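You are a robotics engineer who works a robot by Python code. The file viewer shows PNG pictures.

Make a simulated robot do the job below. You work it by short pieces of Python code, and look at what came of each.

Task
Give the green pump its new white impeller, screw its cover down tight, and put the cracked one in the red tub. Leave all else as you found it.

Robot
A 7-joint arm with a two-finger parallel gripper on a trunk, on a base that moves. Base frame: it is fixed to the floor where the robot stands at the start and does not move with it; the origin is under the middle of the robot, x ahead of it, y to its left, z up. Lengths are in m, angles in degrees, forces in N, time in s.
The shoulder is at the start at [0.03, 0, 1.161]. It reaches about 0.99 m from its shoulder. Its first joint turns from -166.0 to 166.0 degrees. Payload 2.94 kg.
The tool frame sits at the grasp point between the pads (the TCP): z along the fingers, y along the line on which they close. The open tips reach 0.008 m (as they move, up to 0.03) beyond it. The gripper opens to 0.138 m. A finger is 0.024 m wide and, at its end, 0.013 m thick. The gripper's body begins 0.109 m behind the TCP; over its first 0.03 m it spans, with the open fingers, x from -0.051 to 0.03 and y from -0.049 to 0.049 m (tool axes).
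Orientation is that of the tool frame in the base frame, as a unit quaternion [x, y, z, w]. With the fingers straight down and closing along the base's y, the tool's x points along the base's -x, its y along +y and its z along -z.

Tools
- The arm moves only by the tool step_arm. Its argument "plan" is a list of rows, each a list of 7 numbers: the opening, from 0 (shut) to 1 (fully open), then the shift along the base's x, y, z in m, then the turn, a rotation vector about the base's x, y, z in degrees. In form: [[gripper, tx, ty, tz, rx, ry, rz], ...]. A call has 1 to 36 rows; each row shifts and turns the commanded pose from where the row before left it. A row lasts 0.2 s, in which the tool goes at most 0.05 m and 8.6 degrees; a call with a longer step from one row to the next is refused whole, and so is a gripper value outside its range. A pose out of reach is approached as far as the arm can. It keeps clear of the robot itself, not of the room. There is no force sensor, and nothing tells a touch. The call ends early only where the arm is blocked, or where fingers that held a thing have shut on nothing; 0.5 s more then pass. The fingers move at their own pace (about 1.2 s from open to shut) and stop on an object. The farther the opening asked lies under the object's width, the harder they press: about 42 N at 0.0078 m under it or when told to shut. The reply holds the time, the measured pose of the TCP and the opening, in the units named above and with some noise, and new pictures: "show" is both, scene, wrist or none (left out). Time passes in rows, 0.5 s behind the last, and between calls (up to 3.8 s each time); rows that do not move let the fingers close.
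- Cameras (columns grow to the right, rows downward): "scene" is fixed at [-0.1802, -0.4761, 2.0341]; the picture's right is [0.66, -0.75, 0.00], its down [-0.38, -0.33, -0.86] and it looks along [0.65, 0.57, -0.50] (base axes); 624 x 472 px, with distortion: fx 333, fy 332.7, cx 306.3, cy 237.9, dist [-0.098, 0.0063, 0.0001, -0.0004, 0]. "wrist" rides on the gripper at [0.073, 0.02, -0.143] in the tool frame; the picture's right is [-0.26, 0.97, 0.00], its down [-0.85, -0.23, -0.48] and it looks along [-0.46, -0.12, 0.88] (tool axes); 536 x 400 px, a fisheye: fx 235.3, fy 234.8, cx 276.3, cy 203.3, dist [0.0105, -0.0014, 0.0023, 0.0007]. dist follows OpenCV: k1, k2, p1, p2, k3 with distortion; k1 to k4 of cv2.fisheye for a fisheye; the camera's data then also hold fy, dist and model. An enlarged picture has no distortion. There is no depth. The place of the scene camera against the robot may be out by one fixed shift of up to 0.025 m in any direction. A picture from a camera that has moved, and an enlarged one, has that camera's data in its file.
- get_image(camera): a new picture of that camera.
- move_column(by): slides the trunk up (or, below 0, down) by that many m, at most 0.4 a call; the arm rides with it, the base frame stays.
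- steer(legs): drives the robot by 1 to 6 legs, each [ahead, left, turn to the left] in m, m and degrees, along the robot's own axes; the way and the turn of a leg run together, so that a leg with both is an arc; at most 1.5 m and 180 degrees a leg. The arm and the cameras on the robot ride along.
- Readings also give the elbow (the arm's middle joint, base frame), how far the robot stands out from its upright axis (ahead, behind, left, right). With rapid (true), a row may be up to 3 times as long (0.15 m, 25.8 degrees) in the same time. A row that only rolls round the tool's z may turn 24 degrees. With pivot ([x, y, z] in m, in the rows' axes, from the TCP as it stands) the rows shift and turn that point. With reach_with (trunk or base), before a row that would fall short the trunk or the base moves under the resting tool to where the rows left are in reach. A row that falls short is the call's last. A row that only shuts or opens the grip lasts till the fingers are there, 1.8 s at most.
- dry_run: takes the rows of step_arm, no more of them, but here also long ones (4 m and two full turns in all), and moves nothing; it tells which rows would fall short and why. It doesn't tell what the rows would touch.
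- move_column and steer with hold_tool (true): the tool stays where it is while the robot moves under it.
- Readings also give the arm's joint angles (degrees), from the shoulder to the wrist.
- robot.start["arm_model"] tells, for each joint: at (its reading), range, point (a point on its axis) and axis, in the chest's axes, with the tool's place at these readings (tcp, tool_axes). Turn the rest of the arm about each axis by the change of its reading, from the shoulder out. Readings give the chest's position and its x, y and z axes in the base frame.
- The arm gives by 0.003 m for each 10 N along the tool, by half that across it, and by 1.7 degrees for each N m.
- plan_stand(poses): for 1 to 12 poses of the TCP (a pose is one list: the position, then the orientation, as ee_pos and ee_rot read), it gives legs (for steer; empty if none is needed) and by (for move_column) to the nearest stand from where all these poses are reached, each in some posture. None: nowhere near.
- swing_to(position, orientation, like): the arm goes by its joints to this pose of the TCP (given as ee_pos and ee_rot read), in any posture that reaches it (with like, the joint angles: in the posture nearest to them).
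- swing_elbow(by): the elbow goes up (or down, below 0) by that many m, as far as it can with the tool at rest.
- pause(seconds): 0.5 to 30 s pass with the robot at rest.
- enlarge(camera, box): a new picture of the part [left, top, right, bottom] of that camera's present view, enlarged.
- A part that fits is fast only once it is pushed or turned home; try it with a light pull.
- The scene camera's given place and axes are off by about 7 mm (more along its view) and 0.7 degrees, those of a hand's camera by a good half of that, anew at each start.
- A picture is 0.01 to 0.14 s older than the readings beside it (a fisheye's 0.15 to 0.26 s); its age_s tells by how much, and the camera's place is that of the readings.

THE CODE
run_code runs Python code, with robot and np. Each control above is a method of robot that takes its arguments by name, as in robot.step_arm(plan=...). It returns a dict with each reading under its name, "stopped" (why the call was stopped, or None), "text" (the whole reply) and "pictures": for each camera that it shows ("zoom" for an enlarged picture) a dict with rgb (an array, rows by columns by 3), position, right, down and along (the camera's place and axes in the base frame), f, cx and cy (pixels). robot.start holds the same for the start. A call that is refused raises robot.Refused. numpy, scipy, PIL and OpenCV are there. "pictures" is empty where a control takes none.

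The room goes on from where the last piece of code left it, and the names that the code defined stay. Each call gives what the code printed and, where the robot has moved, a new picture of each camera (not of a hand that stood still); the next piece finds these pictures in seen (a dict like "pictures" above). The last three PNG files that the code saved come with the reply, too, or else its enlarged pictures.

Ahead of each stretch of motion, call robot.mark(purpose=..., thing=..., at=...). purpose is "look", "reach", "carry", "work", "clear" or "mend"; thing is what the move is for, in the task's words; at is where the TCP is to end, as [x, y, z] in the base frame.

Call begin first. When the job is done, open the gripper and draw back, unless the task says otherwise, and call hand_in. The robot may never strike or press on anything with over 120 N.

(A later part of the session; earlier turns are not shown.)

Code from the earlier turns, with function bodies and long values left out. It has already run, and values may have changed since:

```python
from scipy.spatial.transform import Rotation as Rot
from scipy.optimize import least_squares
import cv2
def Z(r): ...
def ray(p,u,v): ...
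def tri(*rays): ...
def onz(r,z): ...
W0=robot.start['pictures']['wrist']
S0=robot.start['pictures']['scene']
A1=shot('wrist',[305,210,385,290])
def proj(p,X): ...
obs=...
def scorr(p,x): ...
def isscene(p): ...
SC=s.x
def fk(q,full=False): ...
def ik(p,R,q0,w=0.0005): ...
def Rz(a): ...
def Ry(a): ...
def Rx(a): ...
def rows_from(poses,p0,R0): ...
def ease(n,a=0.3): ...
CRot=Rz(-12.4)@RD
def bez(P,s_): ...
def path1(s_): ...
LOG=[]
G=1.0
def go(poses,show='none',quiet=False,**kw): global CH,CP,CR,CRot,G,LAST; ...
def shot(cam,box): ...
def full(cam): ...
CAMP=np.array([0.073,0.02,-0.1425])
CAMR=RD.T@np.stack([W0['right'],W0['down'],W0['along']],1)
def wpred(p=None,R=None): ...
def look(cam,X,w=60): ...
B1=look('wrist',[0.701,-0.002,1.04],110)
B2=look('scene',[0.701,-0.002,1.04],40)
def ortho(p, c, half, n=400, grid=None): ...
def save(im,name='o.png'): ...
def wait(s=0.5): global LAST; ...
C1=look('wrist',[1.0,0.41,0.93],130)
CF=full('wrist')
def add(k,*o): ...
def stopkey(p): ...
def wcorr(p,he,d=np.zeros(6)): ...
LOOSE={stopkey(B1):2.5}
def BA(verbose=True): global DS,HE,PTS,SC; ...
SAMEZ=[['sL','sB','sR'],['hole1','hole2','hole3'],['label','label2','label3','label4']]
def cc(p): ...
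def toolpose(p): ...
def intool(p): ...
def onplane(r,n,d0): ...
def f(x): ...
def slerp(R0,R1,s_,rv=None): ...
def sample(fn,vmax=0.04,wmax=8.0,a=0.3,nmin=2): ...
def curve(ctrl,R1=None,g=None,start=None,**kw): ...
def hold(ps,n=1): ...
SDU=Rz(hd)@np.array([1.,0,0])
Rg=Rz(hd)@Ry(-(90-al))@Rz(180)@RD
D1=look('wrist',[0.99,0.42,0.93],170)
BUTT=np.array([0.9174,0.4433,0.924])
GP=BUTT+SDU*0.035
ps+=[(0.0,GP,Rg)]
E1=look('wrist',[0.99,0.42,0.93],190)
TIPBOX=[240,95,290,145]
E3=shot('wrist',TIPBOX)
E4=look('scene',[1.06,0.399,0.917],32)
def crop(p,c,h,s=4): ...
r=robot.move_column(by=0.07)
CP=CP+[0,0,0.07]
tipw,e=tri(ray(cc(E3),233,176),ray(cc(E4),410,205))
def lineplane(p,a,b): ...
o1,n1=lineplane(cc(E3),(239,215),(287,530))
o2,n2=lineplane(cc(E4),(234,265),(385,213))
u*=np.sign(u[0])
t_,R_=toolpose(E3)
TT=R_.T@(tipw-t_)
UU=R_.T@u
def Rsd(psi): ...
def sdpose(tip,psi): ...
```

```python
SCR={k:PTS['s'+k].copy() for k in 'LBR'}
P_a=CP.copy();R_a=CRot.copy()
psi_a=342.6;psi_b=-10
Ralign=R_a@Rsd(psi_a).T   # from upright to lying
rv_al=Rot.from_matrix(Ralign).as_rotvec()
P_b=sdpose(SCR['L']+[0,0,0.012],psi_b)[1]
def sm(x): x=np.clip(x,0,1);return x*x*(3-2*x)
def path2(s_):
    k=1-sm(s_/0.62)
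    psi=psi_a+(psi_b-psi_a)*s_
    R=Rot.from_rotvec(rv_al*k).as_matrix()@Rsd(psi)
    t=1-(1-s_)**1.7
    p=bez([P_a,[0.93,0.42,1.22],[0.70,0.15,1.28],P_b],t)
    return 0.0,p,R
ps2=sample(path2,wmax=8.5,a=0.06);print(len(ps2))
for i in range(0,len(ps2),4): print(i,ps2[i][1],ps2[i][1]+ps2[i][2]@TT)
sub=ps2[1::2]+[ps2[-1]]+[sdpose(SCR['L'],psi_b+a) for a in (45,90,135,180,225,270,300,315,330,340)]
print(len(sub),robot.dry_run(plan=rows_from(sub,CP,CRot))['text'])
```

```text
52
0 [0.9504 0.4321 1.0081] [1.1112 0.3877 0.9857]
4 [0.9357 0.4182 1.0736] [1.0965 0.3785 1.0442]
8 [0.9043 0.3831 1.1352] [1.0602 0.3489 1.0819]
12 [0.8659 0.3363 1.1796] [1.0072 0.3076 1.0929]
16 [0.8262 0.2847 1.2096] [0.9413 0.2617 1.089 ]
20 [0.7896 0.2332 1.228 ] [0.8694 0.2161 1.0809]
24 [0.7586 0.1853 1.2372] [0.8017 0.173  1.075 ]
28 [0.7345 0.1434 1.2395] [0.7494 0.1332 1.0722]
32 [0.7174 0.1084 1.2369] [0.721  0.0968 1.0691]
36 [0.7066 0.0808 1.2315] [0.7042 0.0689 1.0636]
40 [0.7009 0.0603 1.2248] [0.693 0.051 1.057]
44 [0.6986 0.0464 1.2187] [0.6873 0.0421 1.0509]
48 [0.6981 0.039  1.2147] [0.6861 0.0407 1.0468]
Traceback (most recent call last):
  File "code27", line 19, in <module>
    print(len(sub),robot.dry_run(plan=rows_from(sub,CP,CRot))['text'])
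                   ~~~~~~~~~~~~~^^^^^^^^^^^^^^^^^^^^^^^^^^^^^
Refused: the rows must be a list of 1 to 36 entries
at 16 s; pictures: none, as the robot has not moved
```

```python
cb=onz(ray(cc(CF),340,73),0.9);vv=Rz(-12)@np.array([0,1.,0]);print(cb,onplane(ray(cc(S0),390.5,258),vv,cb@vv))
sub=ps2[1::2]+[sdpose(SCR['L'],psi_b+a) for a in (45,90,135,180,225,270,300,315,330,345)]
print(len(sub),robot.dry_run(plan=rows_from(sub,CP,CRot))['text'])
```

```text
[0.8856 0.1251 0.9   ] [1.0249 0.0955 1.1662]
36 every row is in reach
at 16 s; pictures: scene, wrist
```

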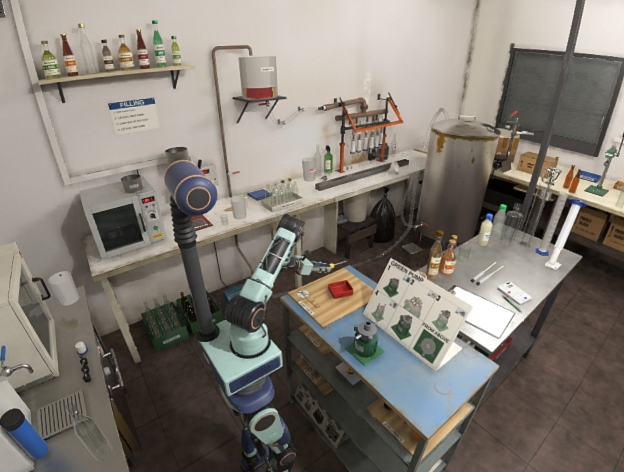

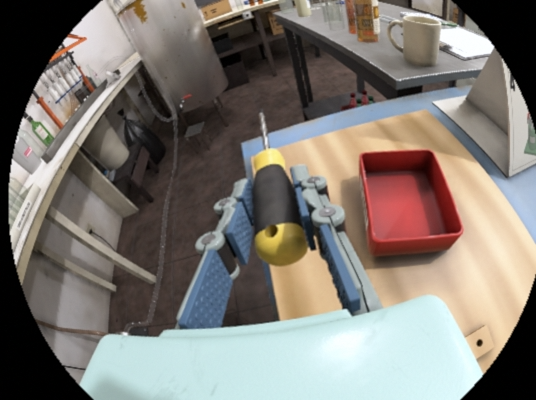

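```python
robot.mark(purpose='carry',thing='screwdriver to the left cover screw',at=list(P_b))
r=go(hold(ps2[:33]))
G1=shot('wrist',TIPBOX);G2=look('wrist',[0.70,0.01,1.04],100);G3=look('scene',[0.71,0.05,1.08],52)
```

```text
t 23.2 pos [0.7195 0.1062 1.2359] err mm [ 2.1 -2.2 -1. ] rot err [ 0.09 -0.11  0.09] op 0.0327 q [ 85.6  19.4 101.2 114.3 -42.5  65.1  83.1] chz 1.2325 None
at 23 s; pictures: scene, wrist, 080_zoom.png, 081_zoom.png, 082_zoom.png
```

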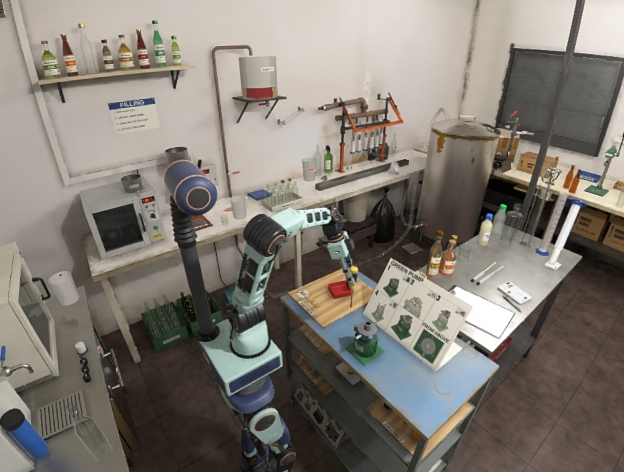

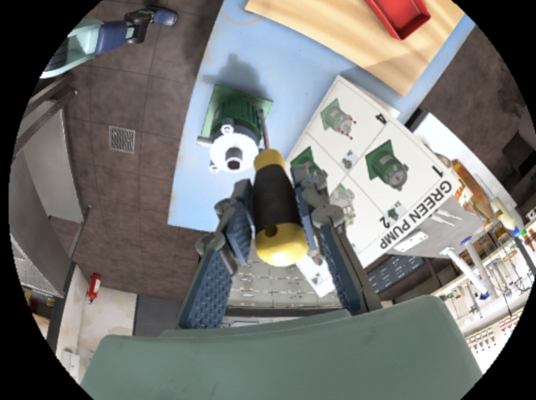

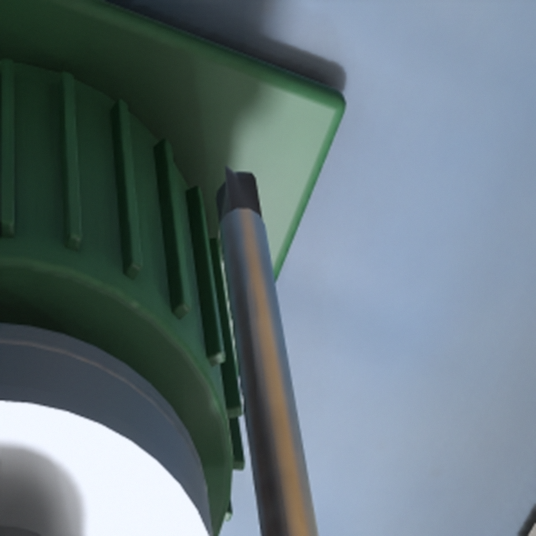

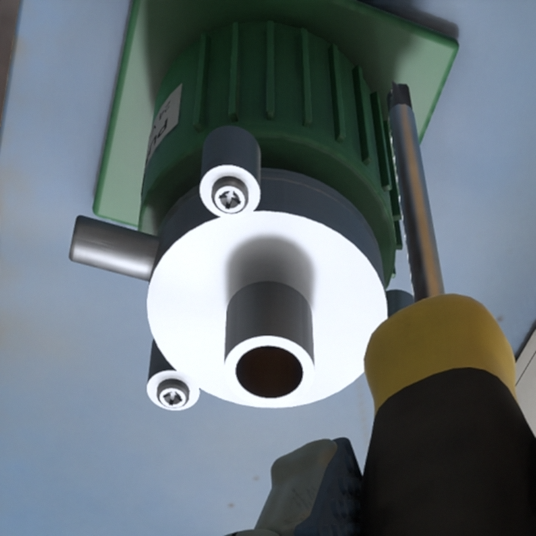

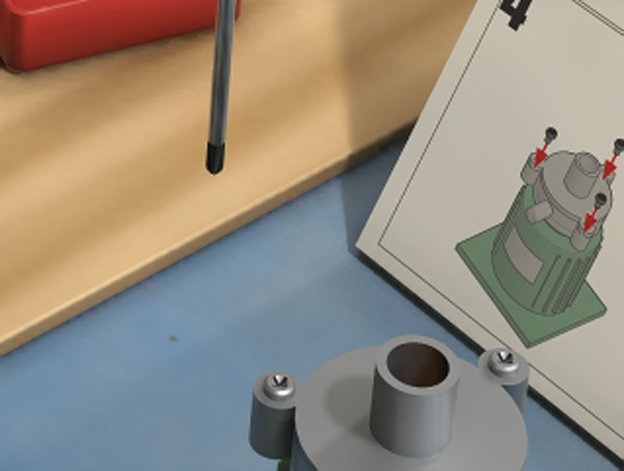

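```python
add('sL',(G2,229.5,198.5));add('sR',(G2,173,397.5));add('inlet',(G2,269.5,372.5))
print(robot.dry_run(plan=rows_from(ps2[33:],CP,CRot))['text'])
r=go(hold(ps2[33:]));print(r['text'])
H1=shot('wrist',TIPBOX);H2=look('wrist',[0.70,0.01,1.04],100);H3=look('scene',[0.70,0.0,1.06],40)
```

```text
every row is in reach
t 27.4 pos [0.7002 0.038  1.2128] err mm [ 2.1 -0.1 -1.4] rot err [ 0.16 -0.04  0.26] op 0.0327 q [ 29.3  28.2  23.5  80.7 -15.4  94.5 172.4] chz 1.2327 None
time: 27.4
ee_pos: [0.7002, 0.038, 1.2128]
ee_rot: [0.979, -0.081, -0.186, -0.006]
opening: 0.0327
joint angles: [29.3, 28.2, 23.5, 80.7, -15.4, 94.5, 172.4]
elbow: [0.4706, 0.1338, 1.5343]
joints allow a turn about the tool's z of: [0.0, -360.0]
trunk travel left (down, up): [-0.451, 0.002]
robot x, y, heading: [0.2863, 0.2674, -12.2]
stands out: [0.603, 0.283, 0.283, 0.283]
chest position: [0.2847, 0.2632, 1.2327]
chest axes: [[0.9766, -0.215, 0.0], [0.215, 0.9766, 0.0001], [-0.0001, -0.0001, 1.0]]
at 27 s; pictures: scene, wrist, 086_zoom.png, 087_zoom.png, 088_zoom.png
```

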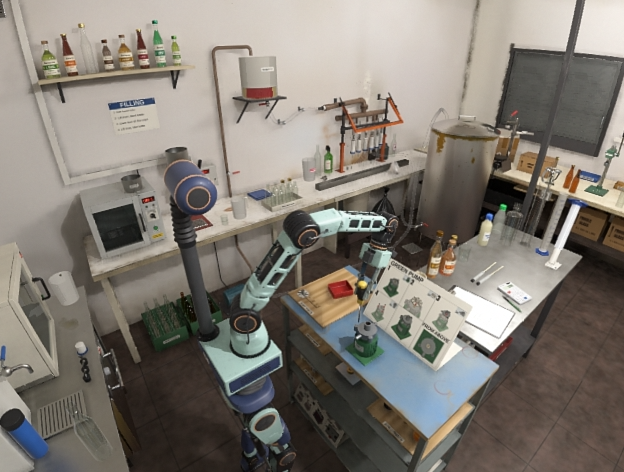

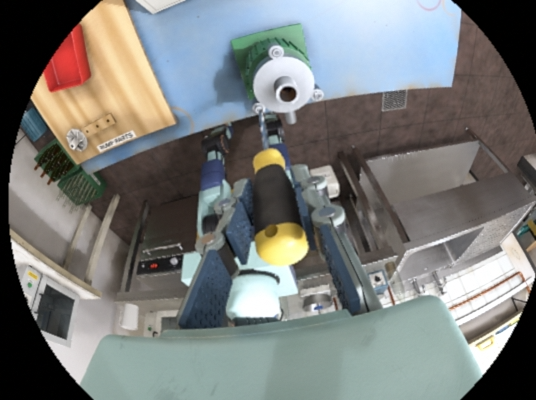

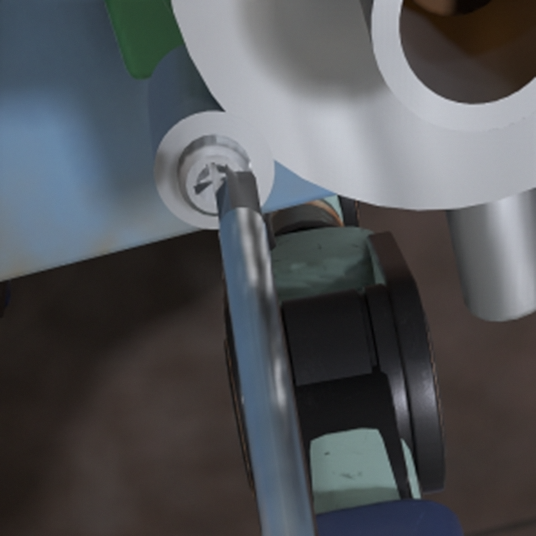

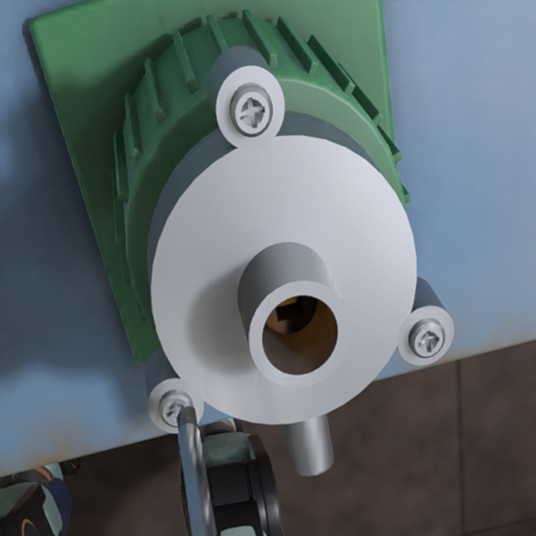

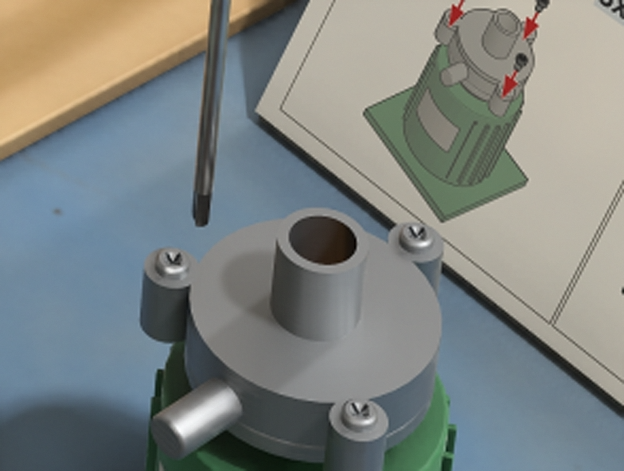

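```python
def gam(im,g=0.6): return (255*(im/255.)**g).astype(np.uint8)
save(np.hstack([gam(crop(p,(237,190),40,6)) for p in (E3,G1,H1)]),'o1.png')
save(np.hstack([gam(crop(E4,(395,210),40,6)),gam(crop(G3,(215,155),40,6)),gam(crop(H3,(188,235),48,5))]),'o2.png')
H4=look('scene',[0.69,0.04,1.11],45);H5=look('wrist',CP+CRot@(TT-UU*0.06),75)
a=np.zeros((536,624+536,3),np.uint8);a[:H4['rgb'].shape[0],:624]=H4['rgb'];a[:,624:]=H5['rgb'];save(a,'o3.png')
```

```text
at 27 s; pictures: o1.png, o2.png, o3.png
```

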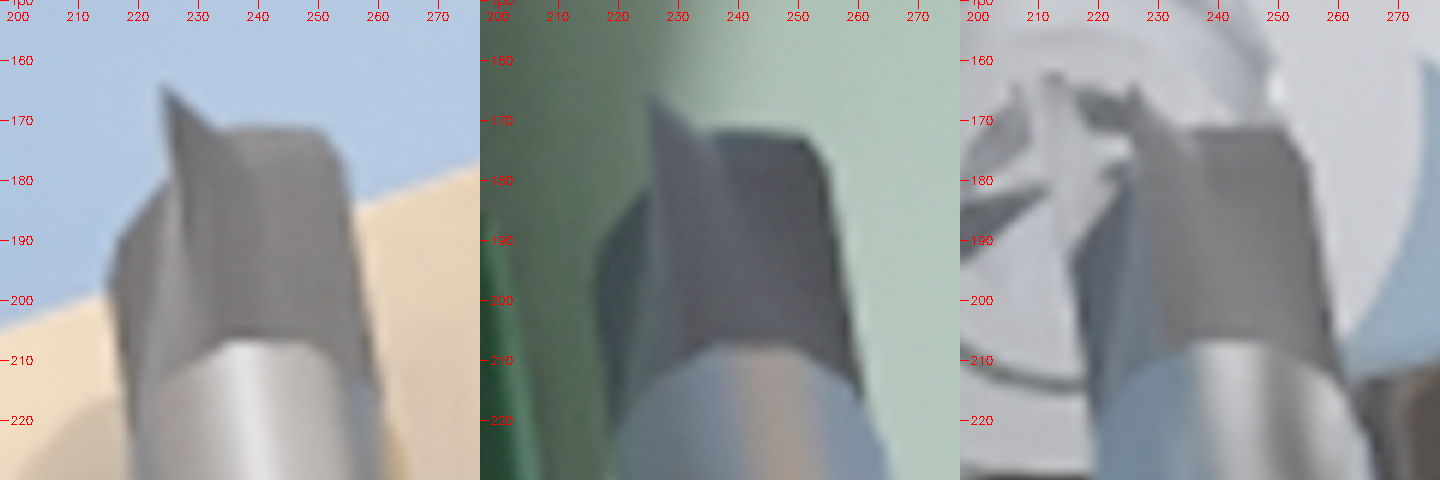

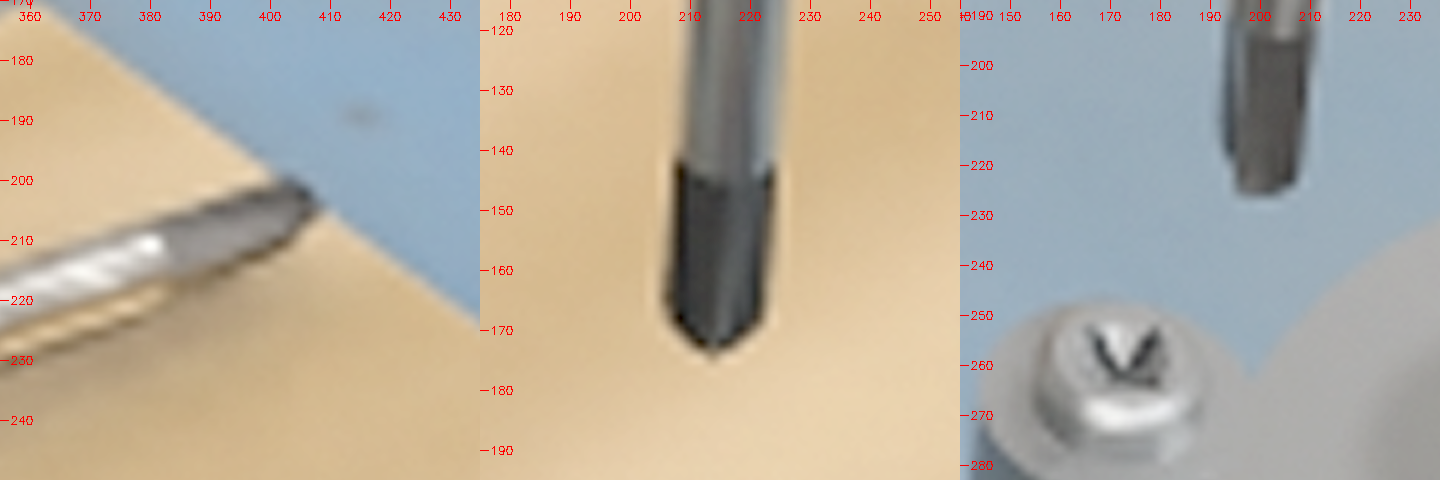

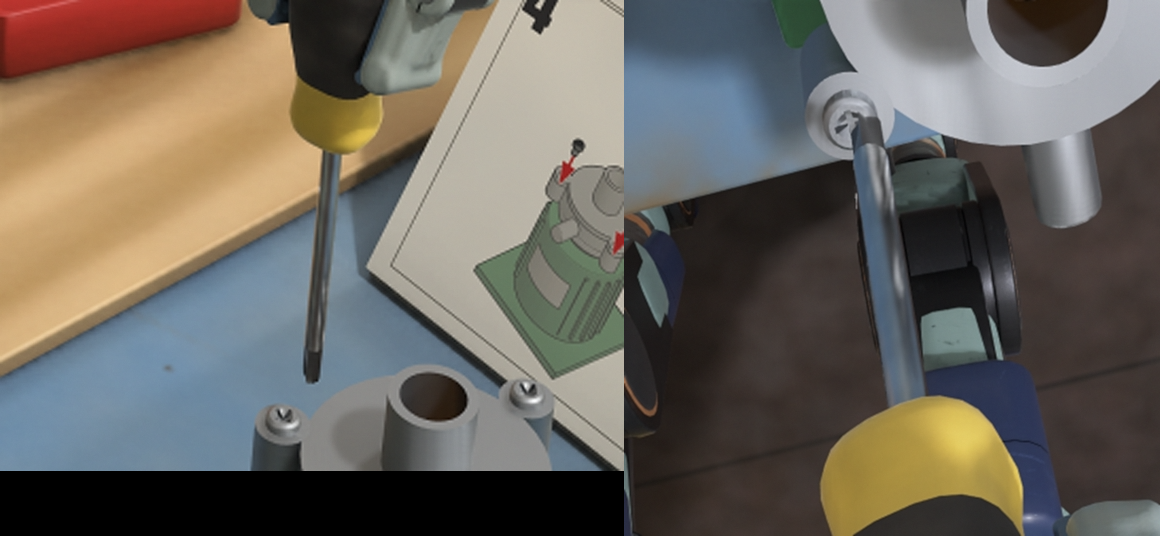

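```python
add('sL',(H1,214,181),(B2,171,191.5),(H3,173,258),(G3,279,381));add('sB',(H2,252,113),(B2,413,165),(H3,415,231.5));add('sR',(H2,429,343),(B2,357,344),(H3,358,410));add('inlet',(H2,299.5,334),(B2,322,175))
add('boardBL',(E1,176,178),(E4,361,171));add('tableBL',(E1,154,149),(E4,432,134))
obs['spot3']=[(B2,56,146),(G3,173,338),(H3,57,211)];obs.pop('spot3')
STOPS={}   # key -> (ee pos, ee R, cam tcp, cam R)
def regstop(p,ee=None):
    l=LOG[p['log']] if ee is None else dict(p=np.array(ee[0]),R=Rot.from_quat(ee[1]).as_matrix())
    t,R=toolpose(p)
    STOPS[stopkey(p)]=(0.6*l['p']+0.4*t,slerp(l['R'],R,0.5))
regstop(W0,(robot.start['ee_pos'],robot.start['ee_rot']));regstop(A1,([0.485,-0.0173,1.1732],[0.108,0.994,0,0]))
for p in (B1,C1,D1,E3,G1,H1): regstop(p)
tipobs=[(E3,E4,405.5,205),(G1,G3,214,167.5),(H1,H3,200.5,220)]
shaftobs=[(E3,E4,234,265),(G1,G3,226.5,5),(H1,H4,331,155)]
def wcam(p,t,R,he):
    q=dict(p);q['position']=t+R@(CAMP+CAMR@he[:3]);q['right'],q['down'],q['along']=(R@CAMR@Rot.from_rotvec(he[3:]).as_matrix()).T;return q
U_,_,Vt_=np.linalg.svd(CAMR);CAMR=U_@Vt_
def BA2(verbose=True):
    global SC,HE,PTS,TT,UU,SP
    keys=list(STOPS);names=list(obs);nk=len(keys)
    X0=np.array([PTS[k] if k in PTS else tri(*[ray(cc(p),u,w) for p,u,w in obs[k]])[0] for k in names])
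    def un(x): return x[:6],x[6:12],x[12:15],x[15:17],dict(zip(keys,x[17:17+6*nk].reshape(-1,6))),dict(zip(names,x[17+6*nk:].reshape(-1,3)))
    def f(x,det=False):
        sc,he,tt,uu,ds,P=un(x);uu=np.r_[uu,np.sqrt(1-uu@uu)];res=[];cache={};D={}
        sp={k:(STOPS[k][0]+ds[k][:3],Rot.from_rotvec(ds[k][3:]).as_matrix()@STOPS[k][1]) for k in keys}
        def cam(p):
            if id(p) not in cache: cache[id(p)]=scorr(p,sc) if isscene(p) else wcam(p,*sp[stopkey(p)],he)
            return cache[id(p)]
        def put(k,e,sg=1.2): res.extend(np.atleast_1d(e)/sg);D.setdefault(k,[]).append(round(float(np.linalg.norm(e)),1))
        for k in names:
            for p,u,v in obs[k]: put(k,proj(cam(p),P[k])-[u,v])
        def ld(c,a,b,uv):
            A,B=proj(c,np.array([a,b]));d=(B-A)/np.linalg.norm(B-A);e=np.array(uv)-A;return d[0]*e[1]-d[1]*e[0]
        for w,p,u,v in tipobs:
            t,R=sp[stopkey(w)];put('tip',proj(cam(p),t+R@tt)-[u,v])
        for w,p,u,v in shaftobs:
            t,R=sp[stopkey(w)];put('shaft',ld(cam(p),t+R@tt,t+R@(tt-0.1*uu),(u,v)))
        c0=wcam(H1,np.zeros(3),np.eye(3),he)
        put('tip',proj(c0,tt)-[234.6,181.3],0.5);put('shaft',ld(c0,tt,tt-0.1*uu,(287.5,530)),0.7)
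        put('mid',(tt-0.16*uu)[1]*1e3,0.5)
        if det: return D,sp,uu
        for grp in SAMEZ:
            zs=np.array([P[k][2] for k in grp]);res+=list((zs-zs.mean())/0.0001)
        for k in keys: res+=list(ds[k]/np.r_[[.0006]*3,[.002]*3]/LOOSE.get(k,1))
        return np.r_[res,sc[:3]/.015,sc[3:]/.012,he[:3]/.003,he[3:]/.006]
    s=least_squares(f,np.r_[SC,HE,TT,UU[:2],np.zeros(6*nk),X0.ravel()],x_scale=1e-3,loss='soft_l1',f_scale=2)
    SC,HE,TT,_,ds,PTS=un(s.x);sd=np.sqrt(np.diag(np.linalg.inv(s.jac.T@s.jac)));D,SP,UU=f(s.x,True)
    print('SC',SC[:3]*1e3,np.degrees(SC[3:]));print('HE',HE[:3]*1e3,np.degrees(HE[3:]),'sd',sd[6:9]*1e3,np.degrees(sd[9:12]))
    print('TT',TT,sd[12:15]*1e3,'UU',UU,np.degrees(sd[15:17]))
    S_=un(sd)[5]
    for k in D:
        if verbose or k not in PTS: print(k,PTS.get(k),(S_[k]*1e3).round(1) if k in S_ else '',D[k])
    for k in keys: print(np.array(k),(ds[k][:3]*1e3).round(1),np.degrees(ds[k][3:]).round(2))
LOOSE[stopkey(B1)]=3
BA2()
def cc(p):
    if isscene(p): return scorr(p,SC)
    k=stopkey(p)
    if k in SP: return wcam(p,*SP[k],HE)
    l=LOG[p['log']];t,R=toolpose(p)
    return wcam(p,0.6*l['p']+0.4*t,slerp(l['R'],R,0.5),HE)
t,R=SP[stopkey(H1)];tipn=t+R@TT;print('tip',tipn,(tipn-PTS['sL'])*1e3,R@UU)
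for uv in [(225.3,164.8),(252.3,172.3),(216.8,190.3)]:
    d=onz(ray(cc(H1),*uv),tipn[2])-tipn;print(np.degrees(np.arctan2(d[1],d[0])),np.hypot(d[0],d[1]))
save(np.hstack([ortho(cc(H1),PTS['sL'],0.008,400,0.001),ortho(cc(H2),PTS['sB'],0.008,400,0.001),gam(ortho(wcam(E3,t,R,HE),tipn,0.008,400,0.001))]),'o1.png')
```

```text
SC [  9.9446  11.7224 -13.8939] [0.4015 0.6143 0.3538]
HE [ 2.1449 -0.5458  0.0451] [0.3904 0.0148 0.2337] sd [0.4755 0.7964 0.8152] [0.084  0.0786 0.1164]
TT [ 0.0513 -0.0033  0.1536] [0.461  0.3898 1.0696] UU [ 0.3654 -0.0199  0.9306] [0.2481 0.1153]
imp top [0.7973 0.439  0.9367] [1.1 0.9 1.1] [0.7, 0.6, 0.5, 0.5]
hole1 [0.7931 0.3931 0.9164] [0.9 0.7 1. ] [0.2, 0.5, 0.4, 0.3]
hole2 [0.7855 0.3619 0.9164] [1.  0.8 1. ] [0.2, 0.2, 0.1]
hole3 [0.778  0.3307 0.9164] [0.9 0.7 1. ] [0.3, 0.2, 0.4, 0.4]
sd tip [1.1077 0.3841 0.9159] [1.4 0.8 1. ] [1.3, 0.9, 0.5, 0.7, 0.6, 0.1]
sd hole [0.9263 0.44   0.9423] [1.1 0.7 1. ] [0.9, 1.2, 0.6, 0.7, 0.5, 0.1]
tub corner [0.9111 0.3669 0.9452] [1.3 0.9 1.2] [2.3, 0.9, 0.7, 1.2, 0.5]
label [0.7522 0.4104 0.9107] [1.1 0.9 1. ] [1.8, 2.1, 0.6]
label2 [0.7363 0.4142 0.9107] [1.1 1.  1. ] [1.9, 1.0, 2.3]
sL [0.6856 0.0435 1.0365] [0.4 0.4 1. ] [1.5, 1.2, 1.3, 0.2, 0.3, 1.0, 0.9, 0.8, 0.7]
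sB [ 0.7453 -0.0085  1.0366] [0.4 0.5 1. ] [0.3, 2.1, 0.5, 0.1, 2.5, 0.8]
sR [ 0.6702 -0.0347  1.0365] [0.4 0.5 1. ] [1.5, 1.3, 1.0, 0.6, 1.3, 0.8, 0.7]
inlet [ 0.7006 -0.0001  1.0612] [0.4 0.4 1. ] [1.1, 1.3, 0.5, 1.4, 0.6, 0.5]
baseBR [ 0.748  -0.0694  0.9078] [0.9 0.6 1.4] [1.5, 1.0, 2.1, 1.7]
spot [ 0.8184 -0.0824  0.9001] [0.7 0.6 1.2] [0.7, 0.6, 0.6, 0.7, 0.8]
spot2 [0.8336 0.0727 0.9009] [2.2 0.7 2.7] [0.0, 0.0]
boardFL [0.7531 0.5052 0.9108] [1.1 1.2 1.3] [0.4, 0.8, 1.1]
tableBL [1.1785 0.42   0.8994] [1.8 0.9 1.2] [0.9, 0.2, 0.8, 1.1, 0.9]
label3 [0.7114 0.308  0.9107] [0.8 0.6 1. ] [0.5, 0.8, 0.8]
label4 [0.7269 0.3044 0.9107] [0.8 0.6 1. ] [0.6, 0.3, 1.3]
boardBL [1.122  0.419  0.9093] [1.5 0.8 1. ] [0.9, 0.4, 1.1, 2.0, 0.2, 0.0]
tip None  [1.0, 0.3, 1.3, 0.1]
shaft None  [0.8, 0.2, 0.6, 0.2]
mid None  [0.1]
[ 0.183  -0.2131  1.3148] [0.1 0.1 0.1] [-0.01 -0.03 -0.01]
[0.419  0.0161 1.3147] [-0.  -0.9 -0.2] [-0.05  0.02  0.02]
[0.5853 0.0197 1.316 ] [0.5 0.6 0.9] [-0.13  0.19 -0.43]
[0.7533 0.2463 1.2694] [-0.1  0.5  0.3] [0.05 0.04 0.07]
[0.8278 0.4519 1.1071] [ 0.1 -0.2  0.3] [-0.01 -0.07 -0.07]
[0.8507 0.4387 1.0601] [ 0.1 -0.3 -0.4] [-0.    0.04  0.  ]
[0.6819 0.2207 1.3418] [-0.1  0.9 -0.6] [ 0.15  0.01 -0.04]
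[ 0.8143 -0.0007  1.3201] [-0.2 -0.2  0.4] [0.03 0.03 0.04]
tip [0.6913 0.0385 1.0517] [ 5.7505 -5.0192 15.2164] [ 0.0006  0.0006 -1.    ]
2.521013282281074 0.0026166229591428193
-89.47115880066272 0.002709895851983003
90.75388970115525 0.0027584898295487095
at 27 s; pictures: o1.png
```

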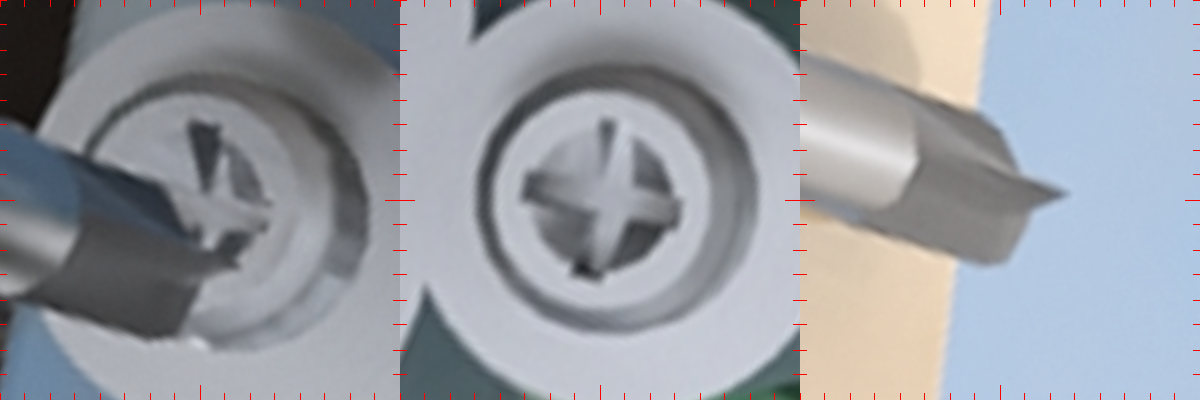

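```python
SCR={k:PTS['s'+k].copy() for k in 'LBR'}
OFF=tipn-(CP+CRot@TT);print(OFF)
for k in 'LBR':
    for p0 in (-21,):
        sub=[sdpose(SCR[k]-OFF+[0,0,0.003],p0)]+[sdpose(SCR[k]-OFF,p0+a) for a in range(15,391,15)]
        print(k,p0,robot.dry_run(plan=rows_from(sub,CP,CRot))['text'])
```

```text
[ 0.0015 -0.0009 -0.0007]
L -21 every row is in reach
B -21 would fall short: row 27 (row 27: joint 6, 7 at its end (1 is at the shoulder); short by 0.001 m and 15.0 degrees; another posture of the arm reaches the last pose; with reach_with the robot looks for a place from which the rows are in reach)
R -21 would fall short: row 27 (row 27: joint 6, 7 at its end (1 is at the shoulder); short by 0.001 m and 11.0 degrees; another posture of the arm reaches the last pose; with reach_with the robot looks for a place from which the rows are in reach)
at 27 s; pictures: scene, wrist
```

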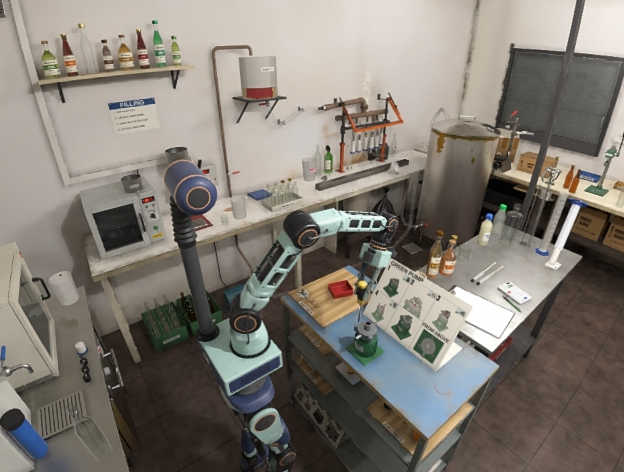

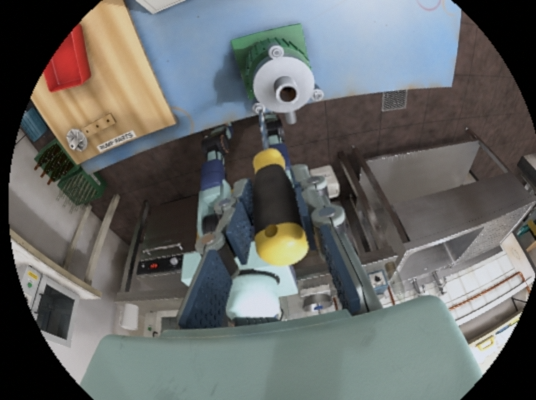

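```python
PSI=-10.;TIP=CP+CRot@TT   # commanded tip
def sdmove(ctrl,psi=None,start=None,**kw):
    t0,a0=(TIP.copy(),PSI) if start is None else start
    a1=a0 if psi is None else psi
    ps=sample(lambda s_:sdpose(bez([t0]+list(ctrl),s_),a0+(a1-a0)*s_),**kw)
    return ps,(np.array(ctrl[-1],float),a1)
def sdgo(*segs,n=1,**kw):
    global TIP,PSI
    st=(TIP.copy(),PSI);ps=[]
    for ctrl,psi,o in segs:
        p,st=sdmove(ctrl,psi,start=st,**o);ps+=p
    r=go(hold(ps,n),**kw);TIP,PSI=st
    return r
SBOX=[351,312,384,337]
def pair(name='o1.png',k='L',X=None):
    w=shot('wrist',TIPBOX);s=shot('scene',SBOX)
    X=SCR[k] if X is None else X
    c=proj(cc(s),X).round().astype(int)
    save(np.hstack([gam(crop(w,(236,190),80,4),0.8),gam(crop(s,(c[0],c[1]-16),64,5),0.8)]),name)
    print('scene screw px',proj(cc(s),X).round(1),'f',s['f'])
    return w,s
robot.mark(purpose='reach',thing='left cover screw with the screwdriver',at=list(sdpose(SCR['L']-OFF,-21)[1]))
T=SCR['L']-OFF
r=sdgo(([T+[0,0,0.009],T+[0,0,0.003]],-21,dict(nmin=4)))
w,s=pair()
```

```text
t 28.6 pos [0.6919 0.0396 1.2003] err mm [ 0.  -1.8 -1.7] rot err [-0.1   0.29  0.15] op 0.0327 q [ 14.   27.   -1.6  82.4  -3.3  92.  173.1] chz 1.2323 None
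scene screw px [166.7 238.3] f 4231.6
at 29 s; pictures: scene, wrist, o1.png
```

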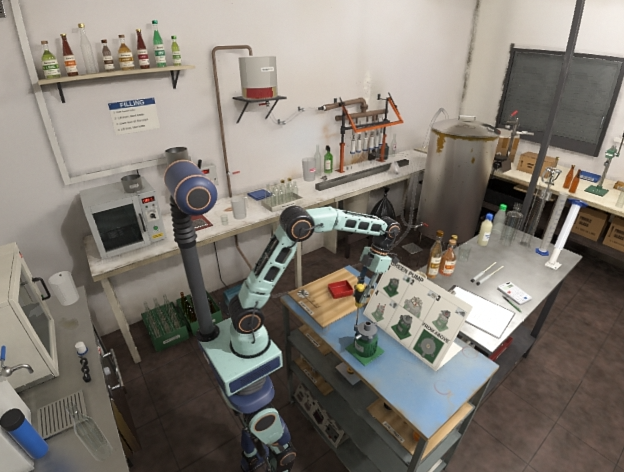

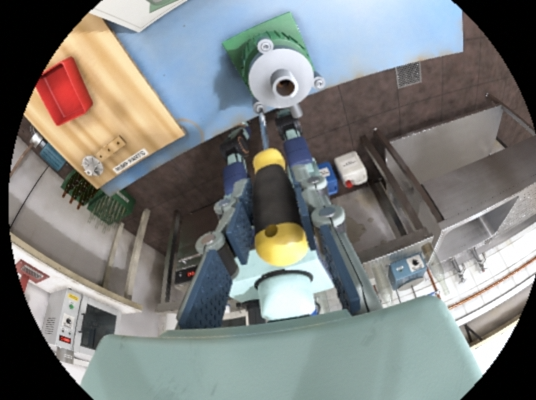

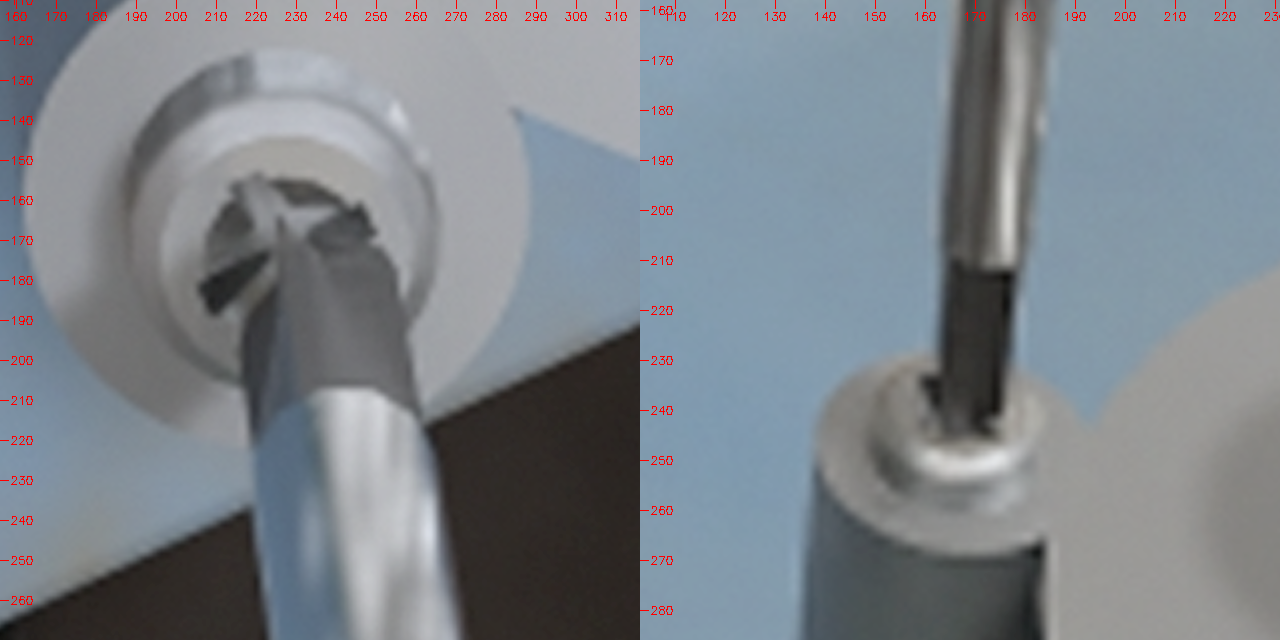

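```python
TIPUV=np.array([234.8,181.3])
def jac(c,X):
    return np.stack([(proj(c,X+e*1e-4)-proj(c,X-e*1e-4))/2e-4 for e in np.eye(3)],1)
def rel(w,s,wuv,suv,X,suv0=None,tipuv=None):
    Jw=jac(cc(w),X);Js=jac(cc(s),X)
    suv0=proj(cc(s),X) if suv0 is None else np.array(suv0)
    b=np.r_[(TIPUV if tipuv is None else np.array(tipuv))-wuv,np.array(suv)-suv0];J=np.vstack([Jw,Js])
    d=np.linalg.lstsq(J,b,rcond=None)[0];print('tip-screw mm',(d*1e3).round(2),'res',(J@d-b).round(1));return d
d=rel(w,s,(227.8,174.8),(169.3,238.5),SCR['L'])
```

```text
tip-screw mm [-0.71 -0.65  1.37] res [ 0.6 -0.7 -1.9 -1.1]
at 29 s; pictures: none, as the robot has not moved
```

```python
robot.mark(purpose='work',thing='left cover screw: seat the screwdriver',at=list(CP+[0.0007,0.0006,-0.006]))
T=TIP+[0.0007,0.00065,0]
r=sdgo(([T,T,T+[0,0,-0.006]],None,dict(nmin=4)))
w,s=pair()
```

```text
t 29.8 pos [0.6934 0.041  1.1982] err mm [ 0.8 -1.   2.2] rot err [0.05 0.38 0.24] op 0.0327 q [ 12.4  27.3  -3.8  82.5  -2.4  91.6 172.3] chz 1.2325 None
scene screw px [166.7 238.3] f 4231.6
at 30 s; pictures: scene, wrist, o1.png
```

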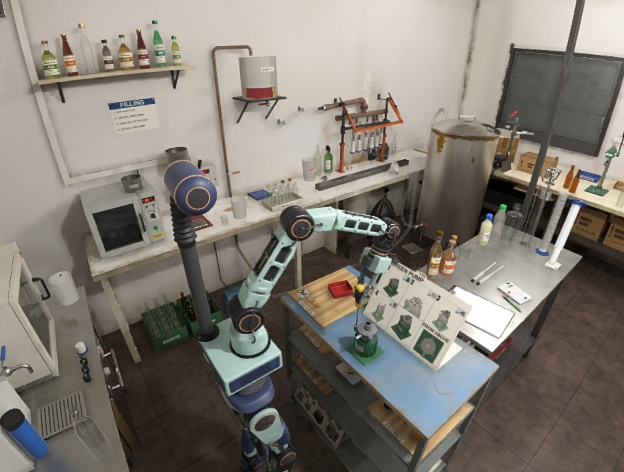

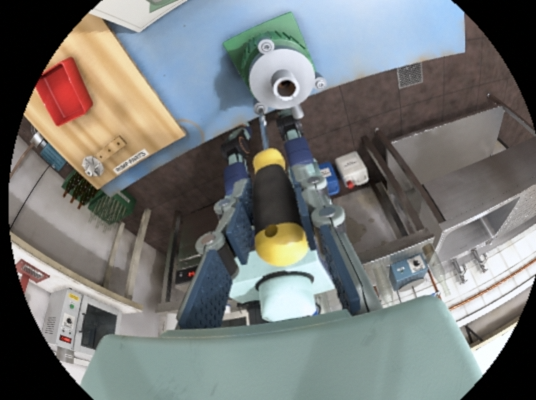

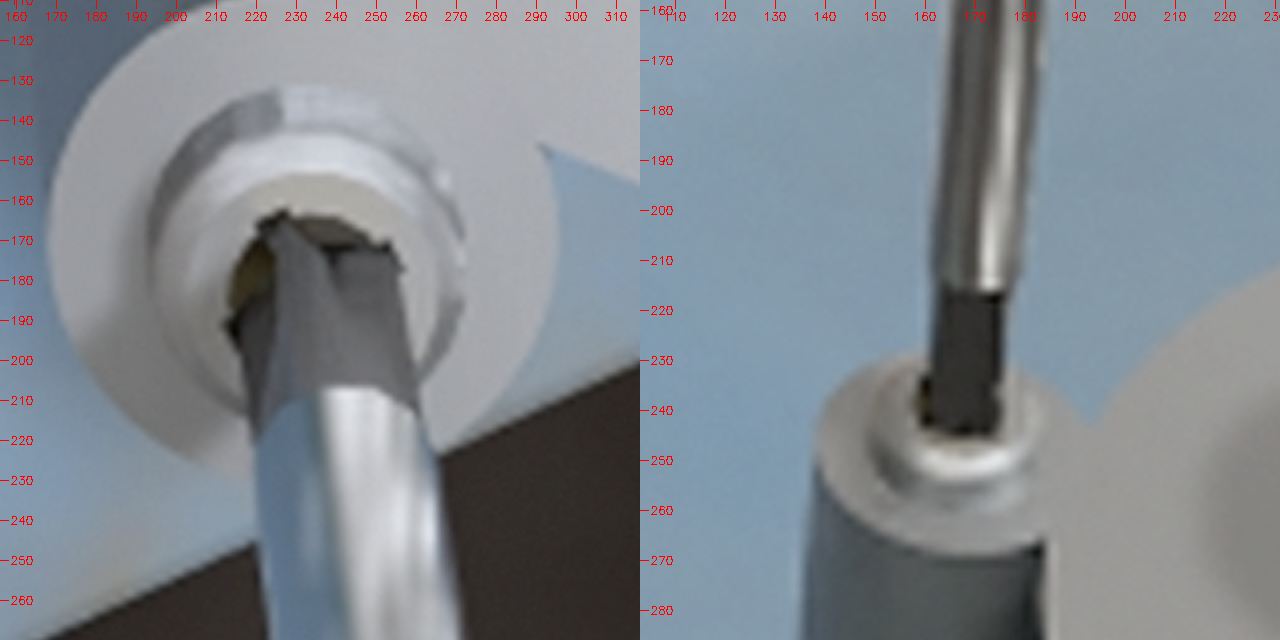

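```python
SEAT={'L':TIP.copy()}
robot.mark(purpose='work',thing='left cover screw: unscrew',at=list(sdpose(TIP,114)[1]))
r=sdgo(([TIP],114,dict(wmax=8.5,a=0.12)))
w,s=pair()
```

```text
t 33.9 pos [0.6845 0.0519 1.1988] err mm [ 3.1 -0.7  2.8] rot err [-0.13  0.39 -0.56] op 0.0327 q [ 13.5  -1.4   6.  120.7 -20.1  46.9  58.2] chz 1.2315 None
scene screw px [166.7 238.3] f 4231.6
at 34 s; pictures: scene, wrist, o1.png
```

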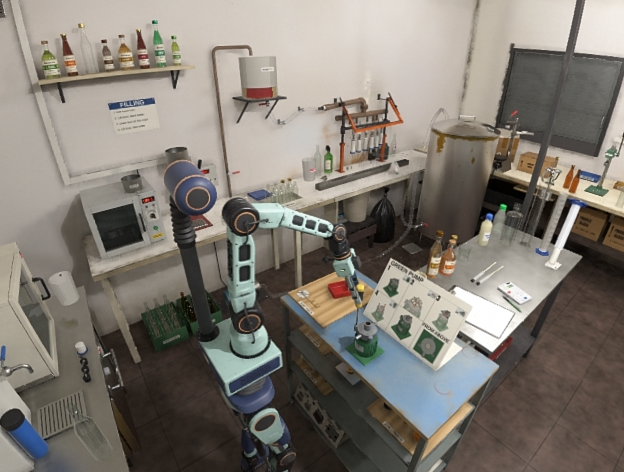

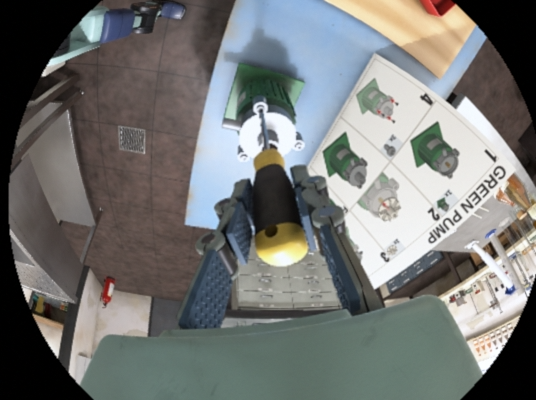

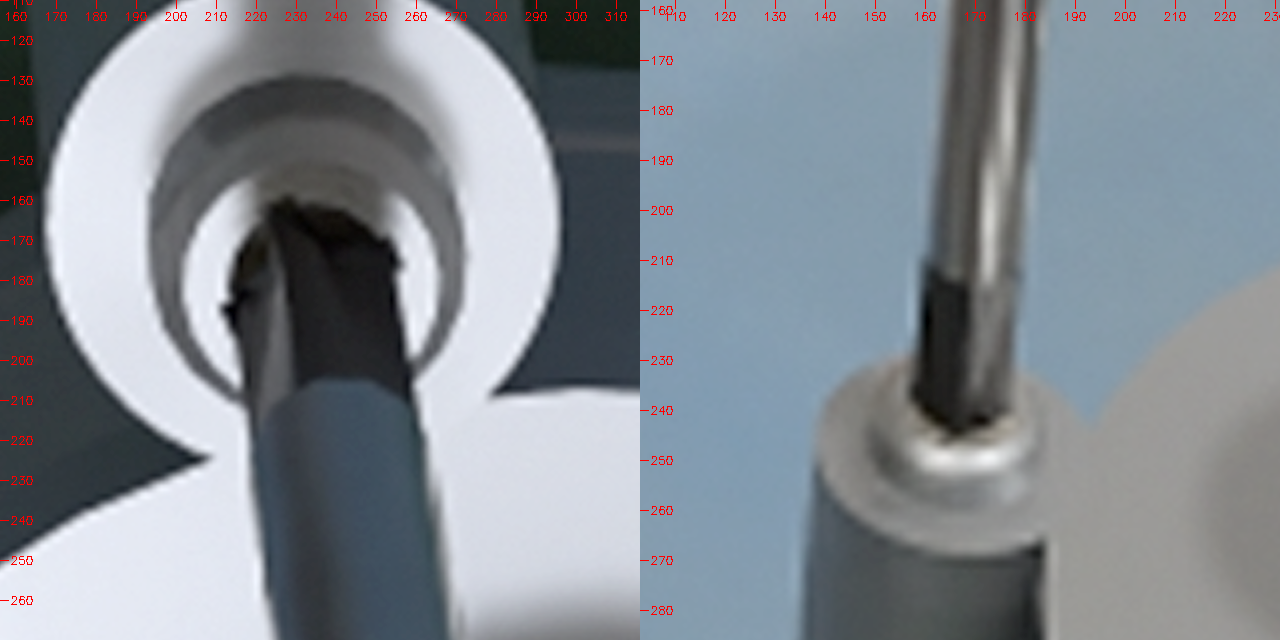

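```python
robot.mark(purpose='work',thing='left cover screw: unscrew',at=list(sdpose(TIP,339)[1]))
r=sdgo(([TIP+[0,0,0.0015]],339,dict(wmax=8.5,a=0.08)))
w,s=pair()
```

```text
t 40.3 pos [0.694  0.0413 1.1969] err mm [ 1.4 -0.7 -0.6] rot err [ 0.21  0.34 -0.13] op 0.0327 q [  41.3   32.1   39.    82.1  -18.7   94.8 -172.3] chz 1.2315 None
scene screw px [166.7 238.3] f 4231.6
at 40 s; pictures: scene, wrist, o1.png
```

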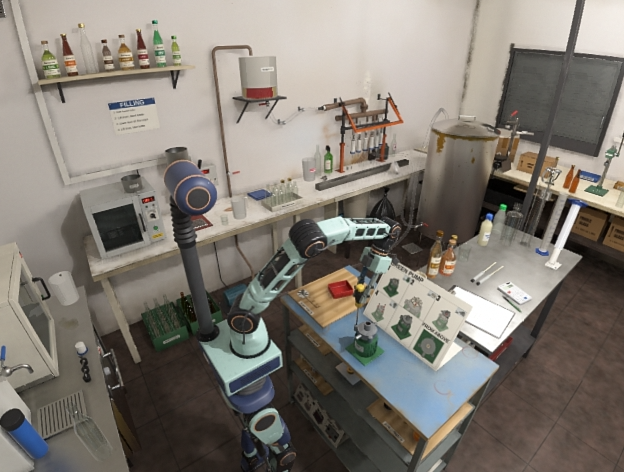

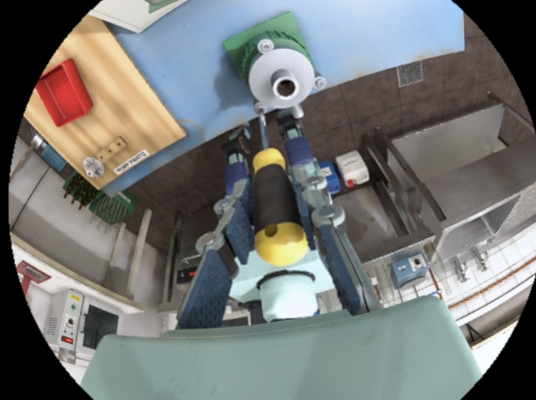

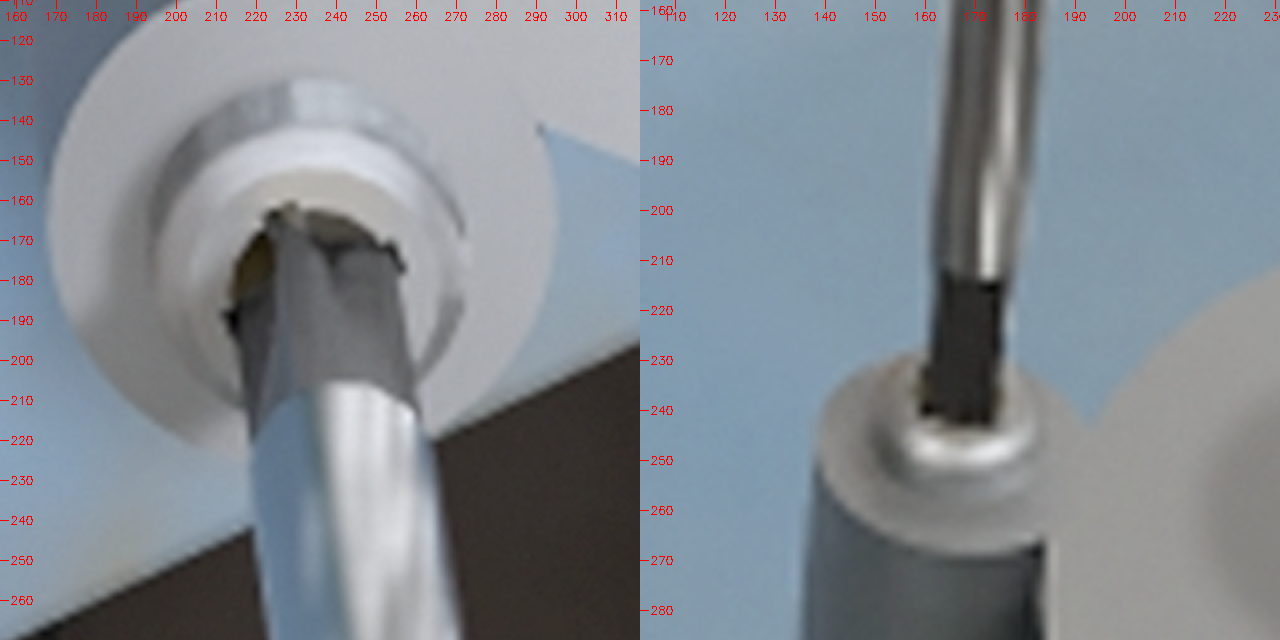

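```python
robot.mark(purpose='work',thing='left cover screw: lift the tip for the next stroke',at=list(CP+[0,0,0.013]))
r=sdgo(([TIP+[0,0,0.013]],None,dict(nmin=3)))
w,s=pair()
```

```text
t 41.2 pos [0.696  0.0398 1.2094] err mm [ 3.4 -2.2 -1.1] rot err [-0.13 -0.17 -0.21] op 0.0327 q [  41.5   31.1   39.3   81.2  -18.3   95.8 -172.7] chz 1.2316 None
scene screw px [166.7 238.3] f 4231.6
at 41 s; pictures: scene, wrist, o1.png
```

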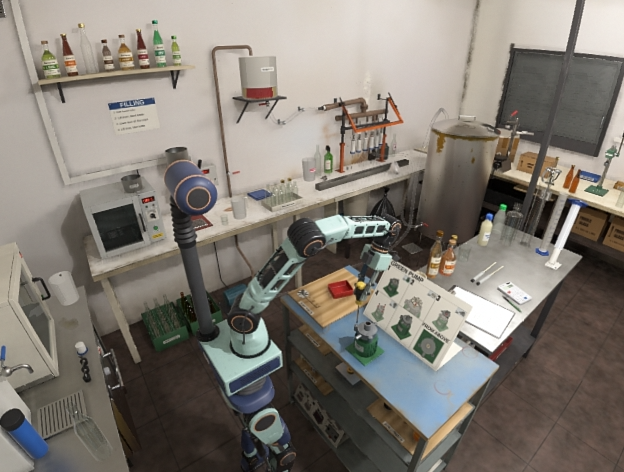

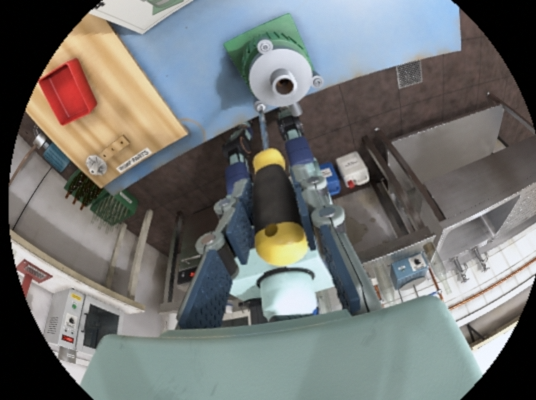

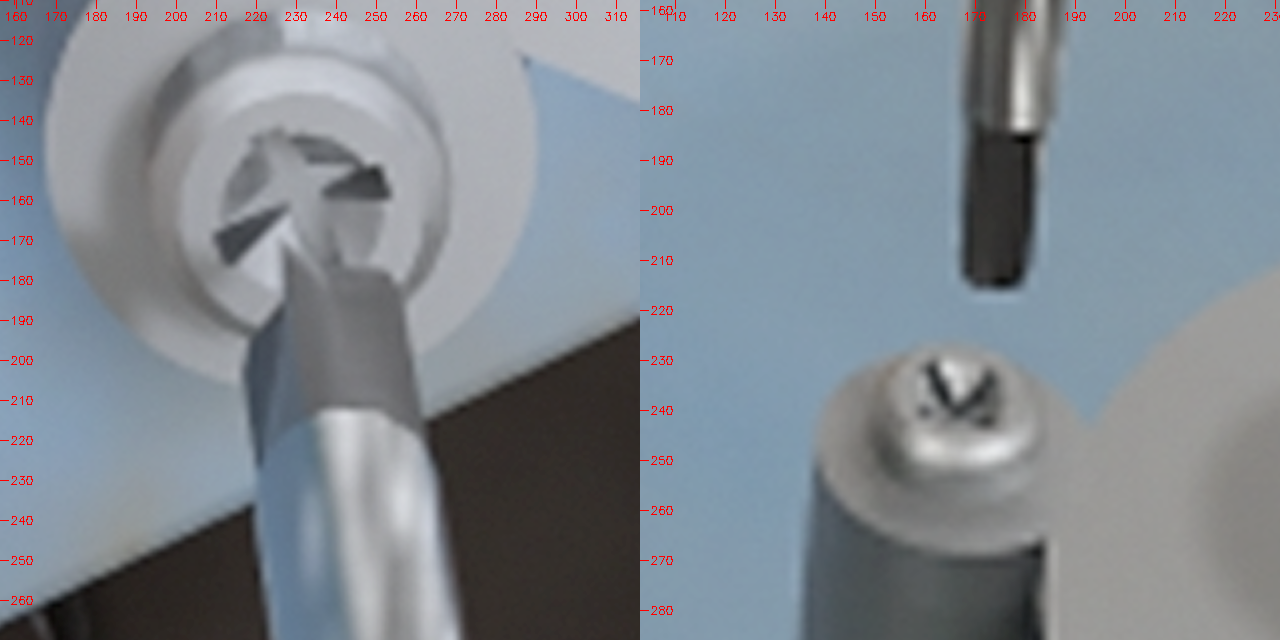

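```python
def rollposes(deg,start=None):
    g,p,R=(G,CP.copy(),CRot.copy()) if start is None else start
    return sample(lambda s_:(g,p,R@Rz(deg*s_)),wmax=23.5,a=0.15)
ps=rollposes(360);print(len(ps))
print('min gap to inlet',min(np.hypot(*(p+R@TT-PTS['inlet'])[:2]) for g,p,R in ps)-0.018)
print(robot.dry_run(plan=rows_from(ps,CP,CRot))['text'])
T=SEAT['L']+[0,0,0.009]
p2,st=sdmove([T],-23,start=(TIP,PSI-360),nmin=2)
robot.mark(purpose='work',thing='left cover screw: wind the wrist back for the next stroke',at=list(p2[-1][1]))
r=go(hold(ps+p2));TIP,PSI=st
w,s=pair()
```

```text
19
min gap to inlet 0.02011192057057472
every row is in reach
t 45.8 pos [0.6948 0.0406 1.2036] err mm [ 2.3 -1.2 -1.4] rot err [-0.09 -0.01  0.  ] op 0.0327 q [ -6.3  30.  -32.1  81.7   9.   93.1 164.2] chz 1.2316 None
scene screw px [166.7 238.3] f 4231.6
at 46 s; pictures: scene, wrist, o1.png
```

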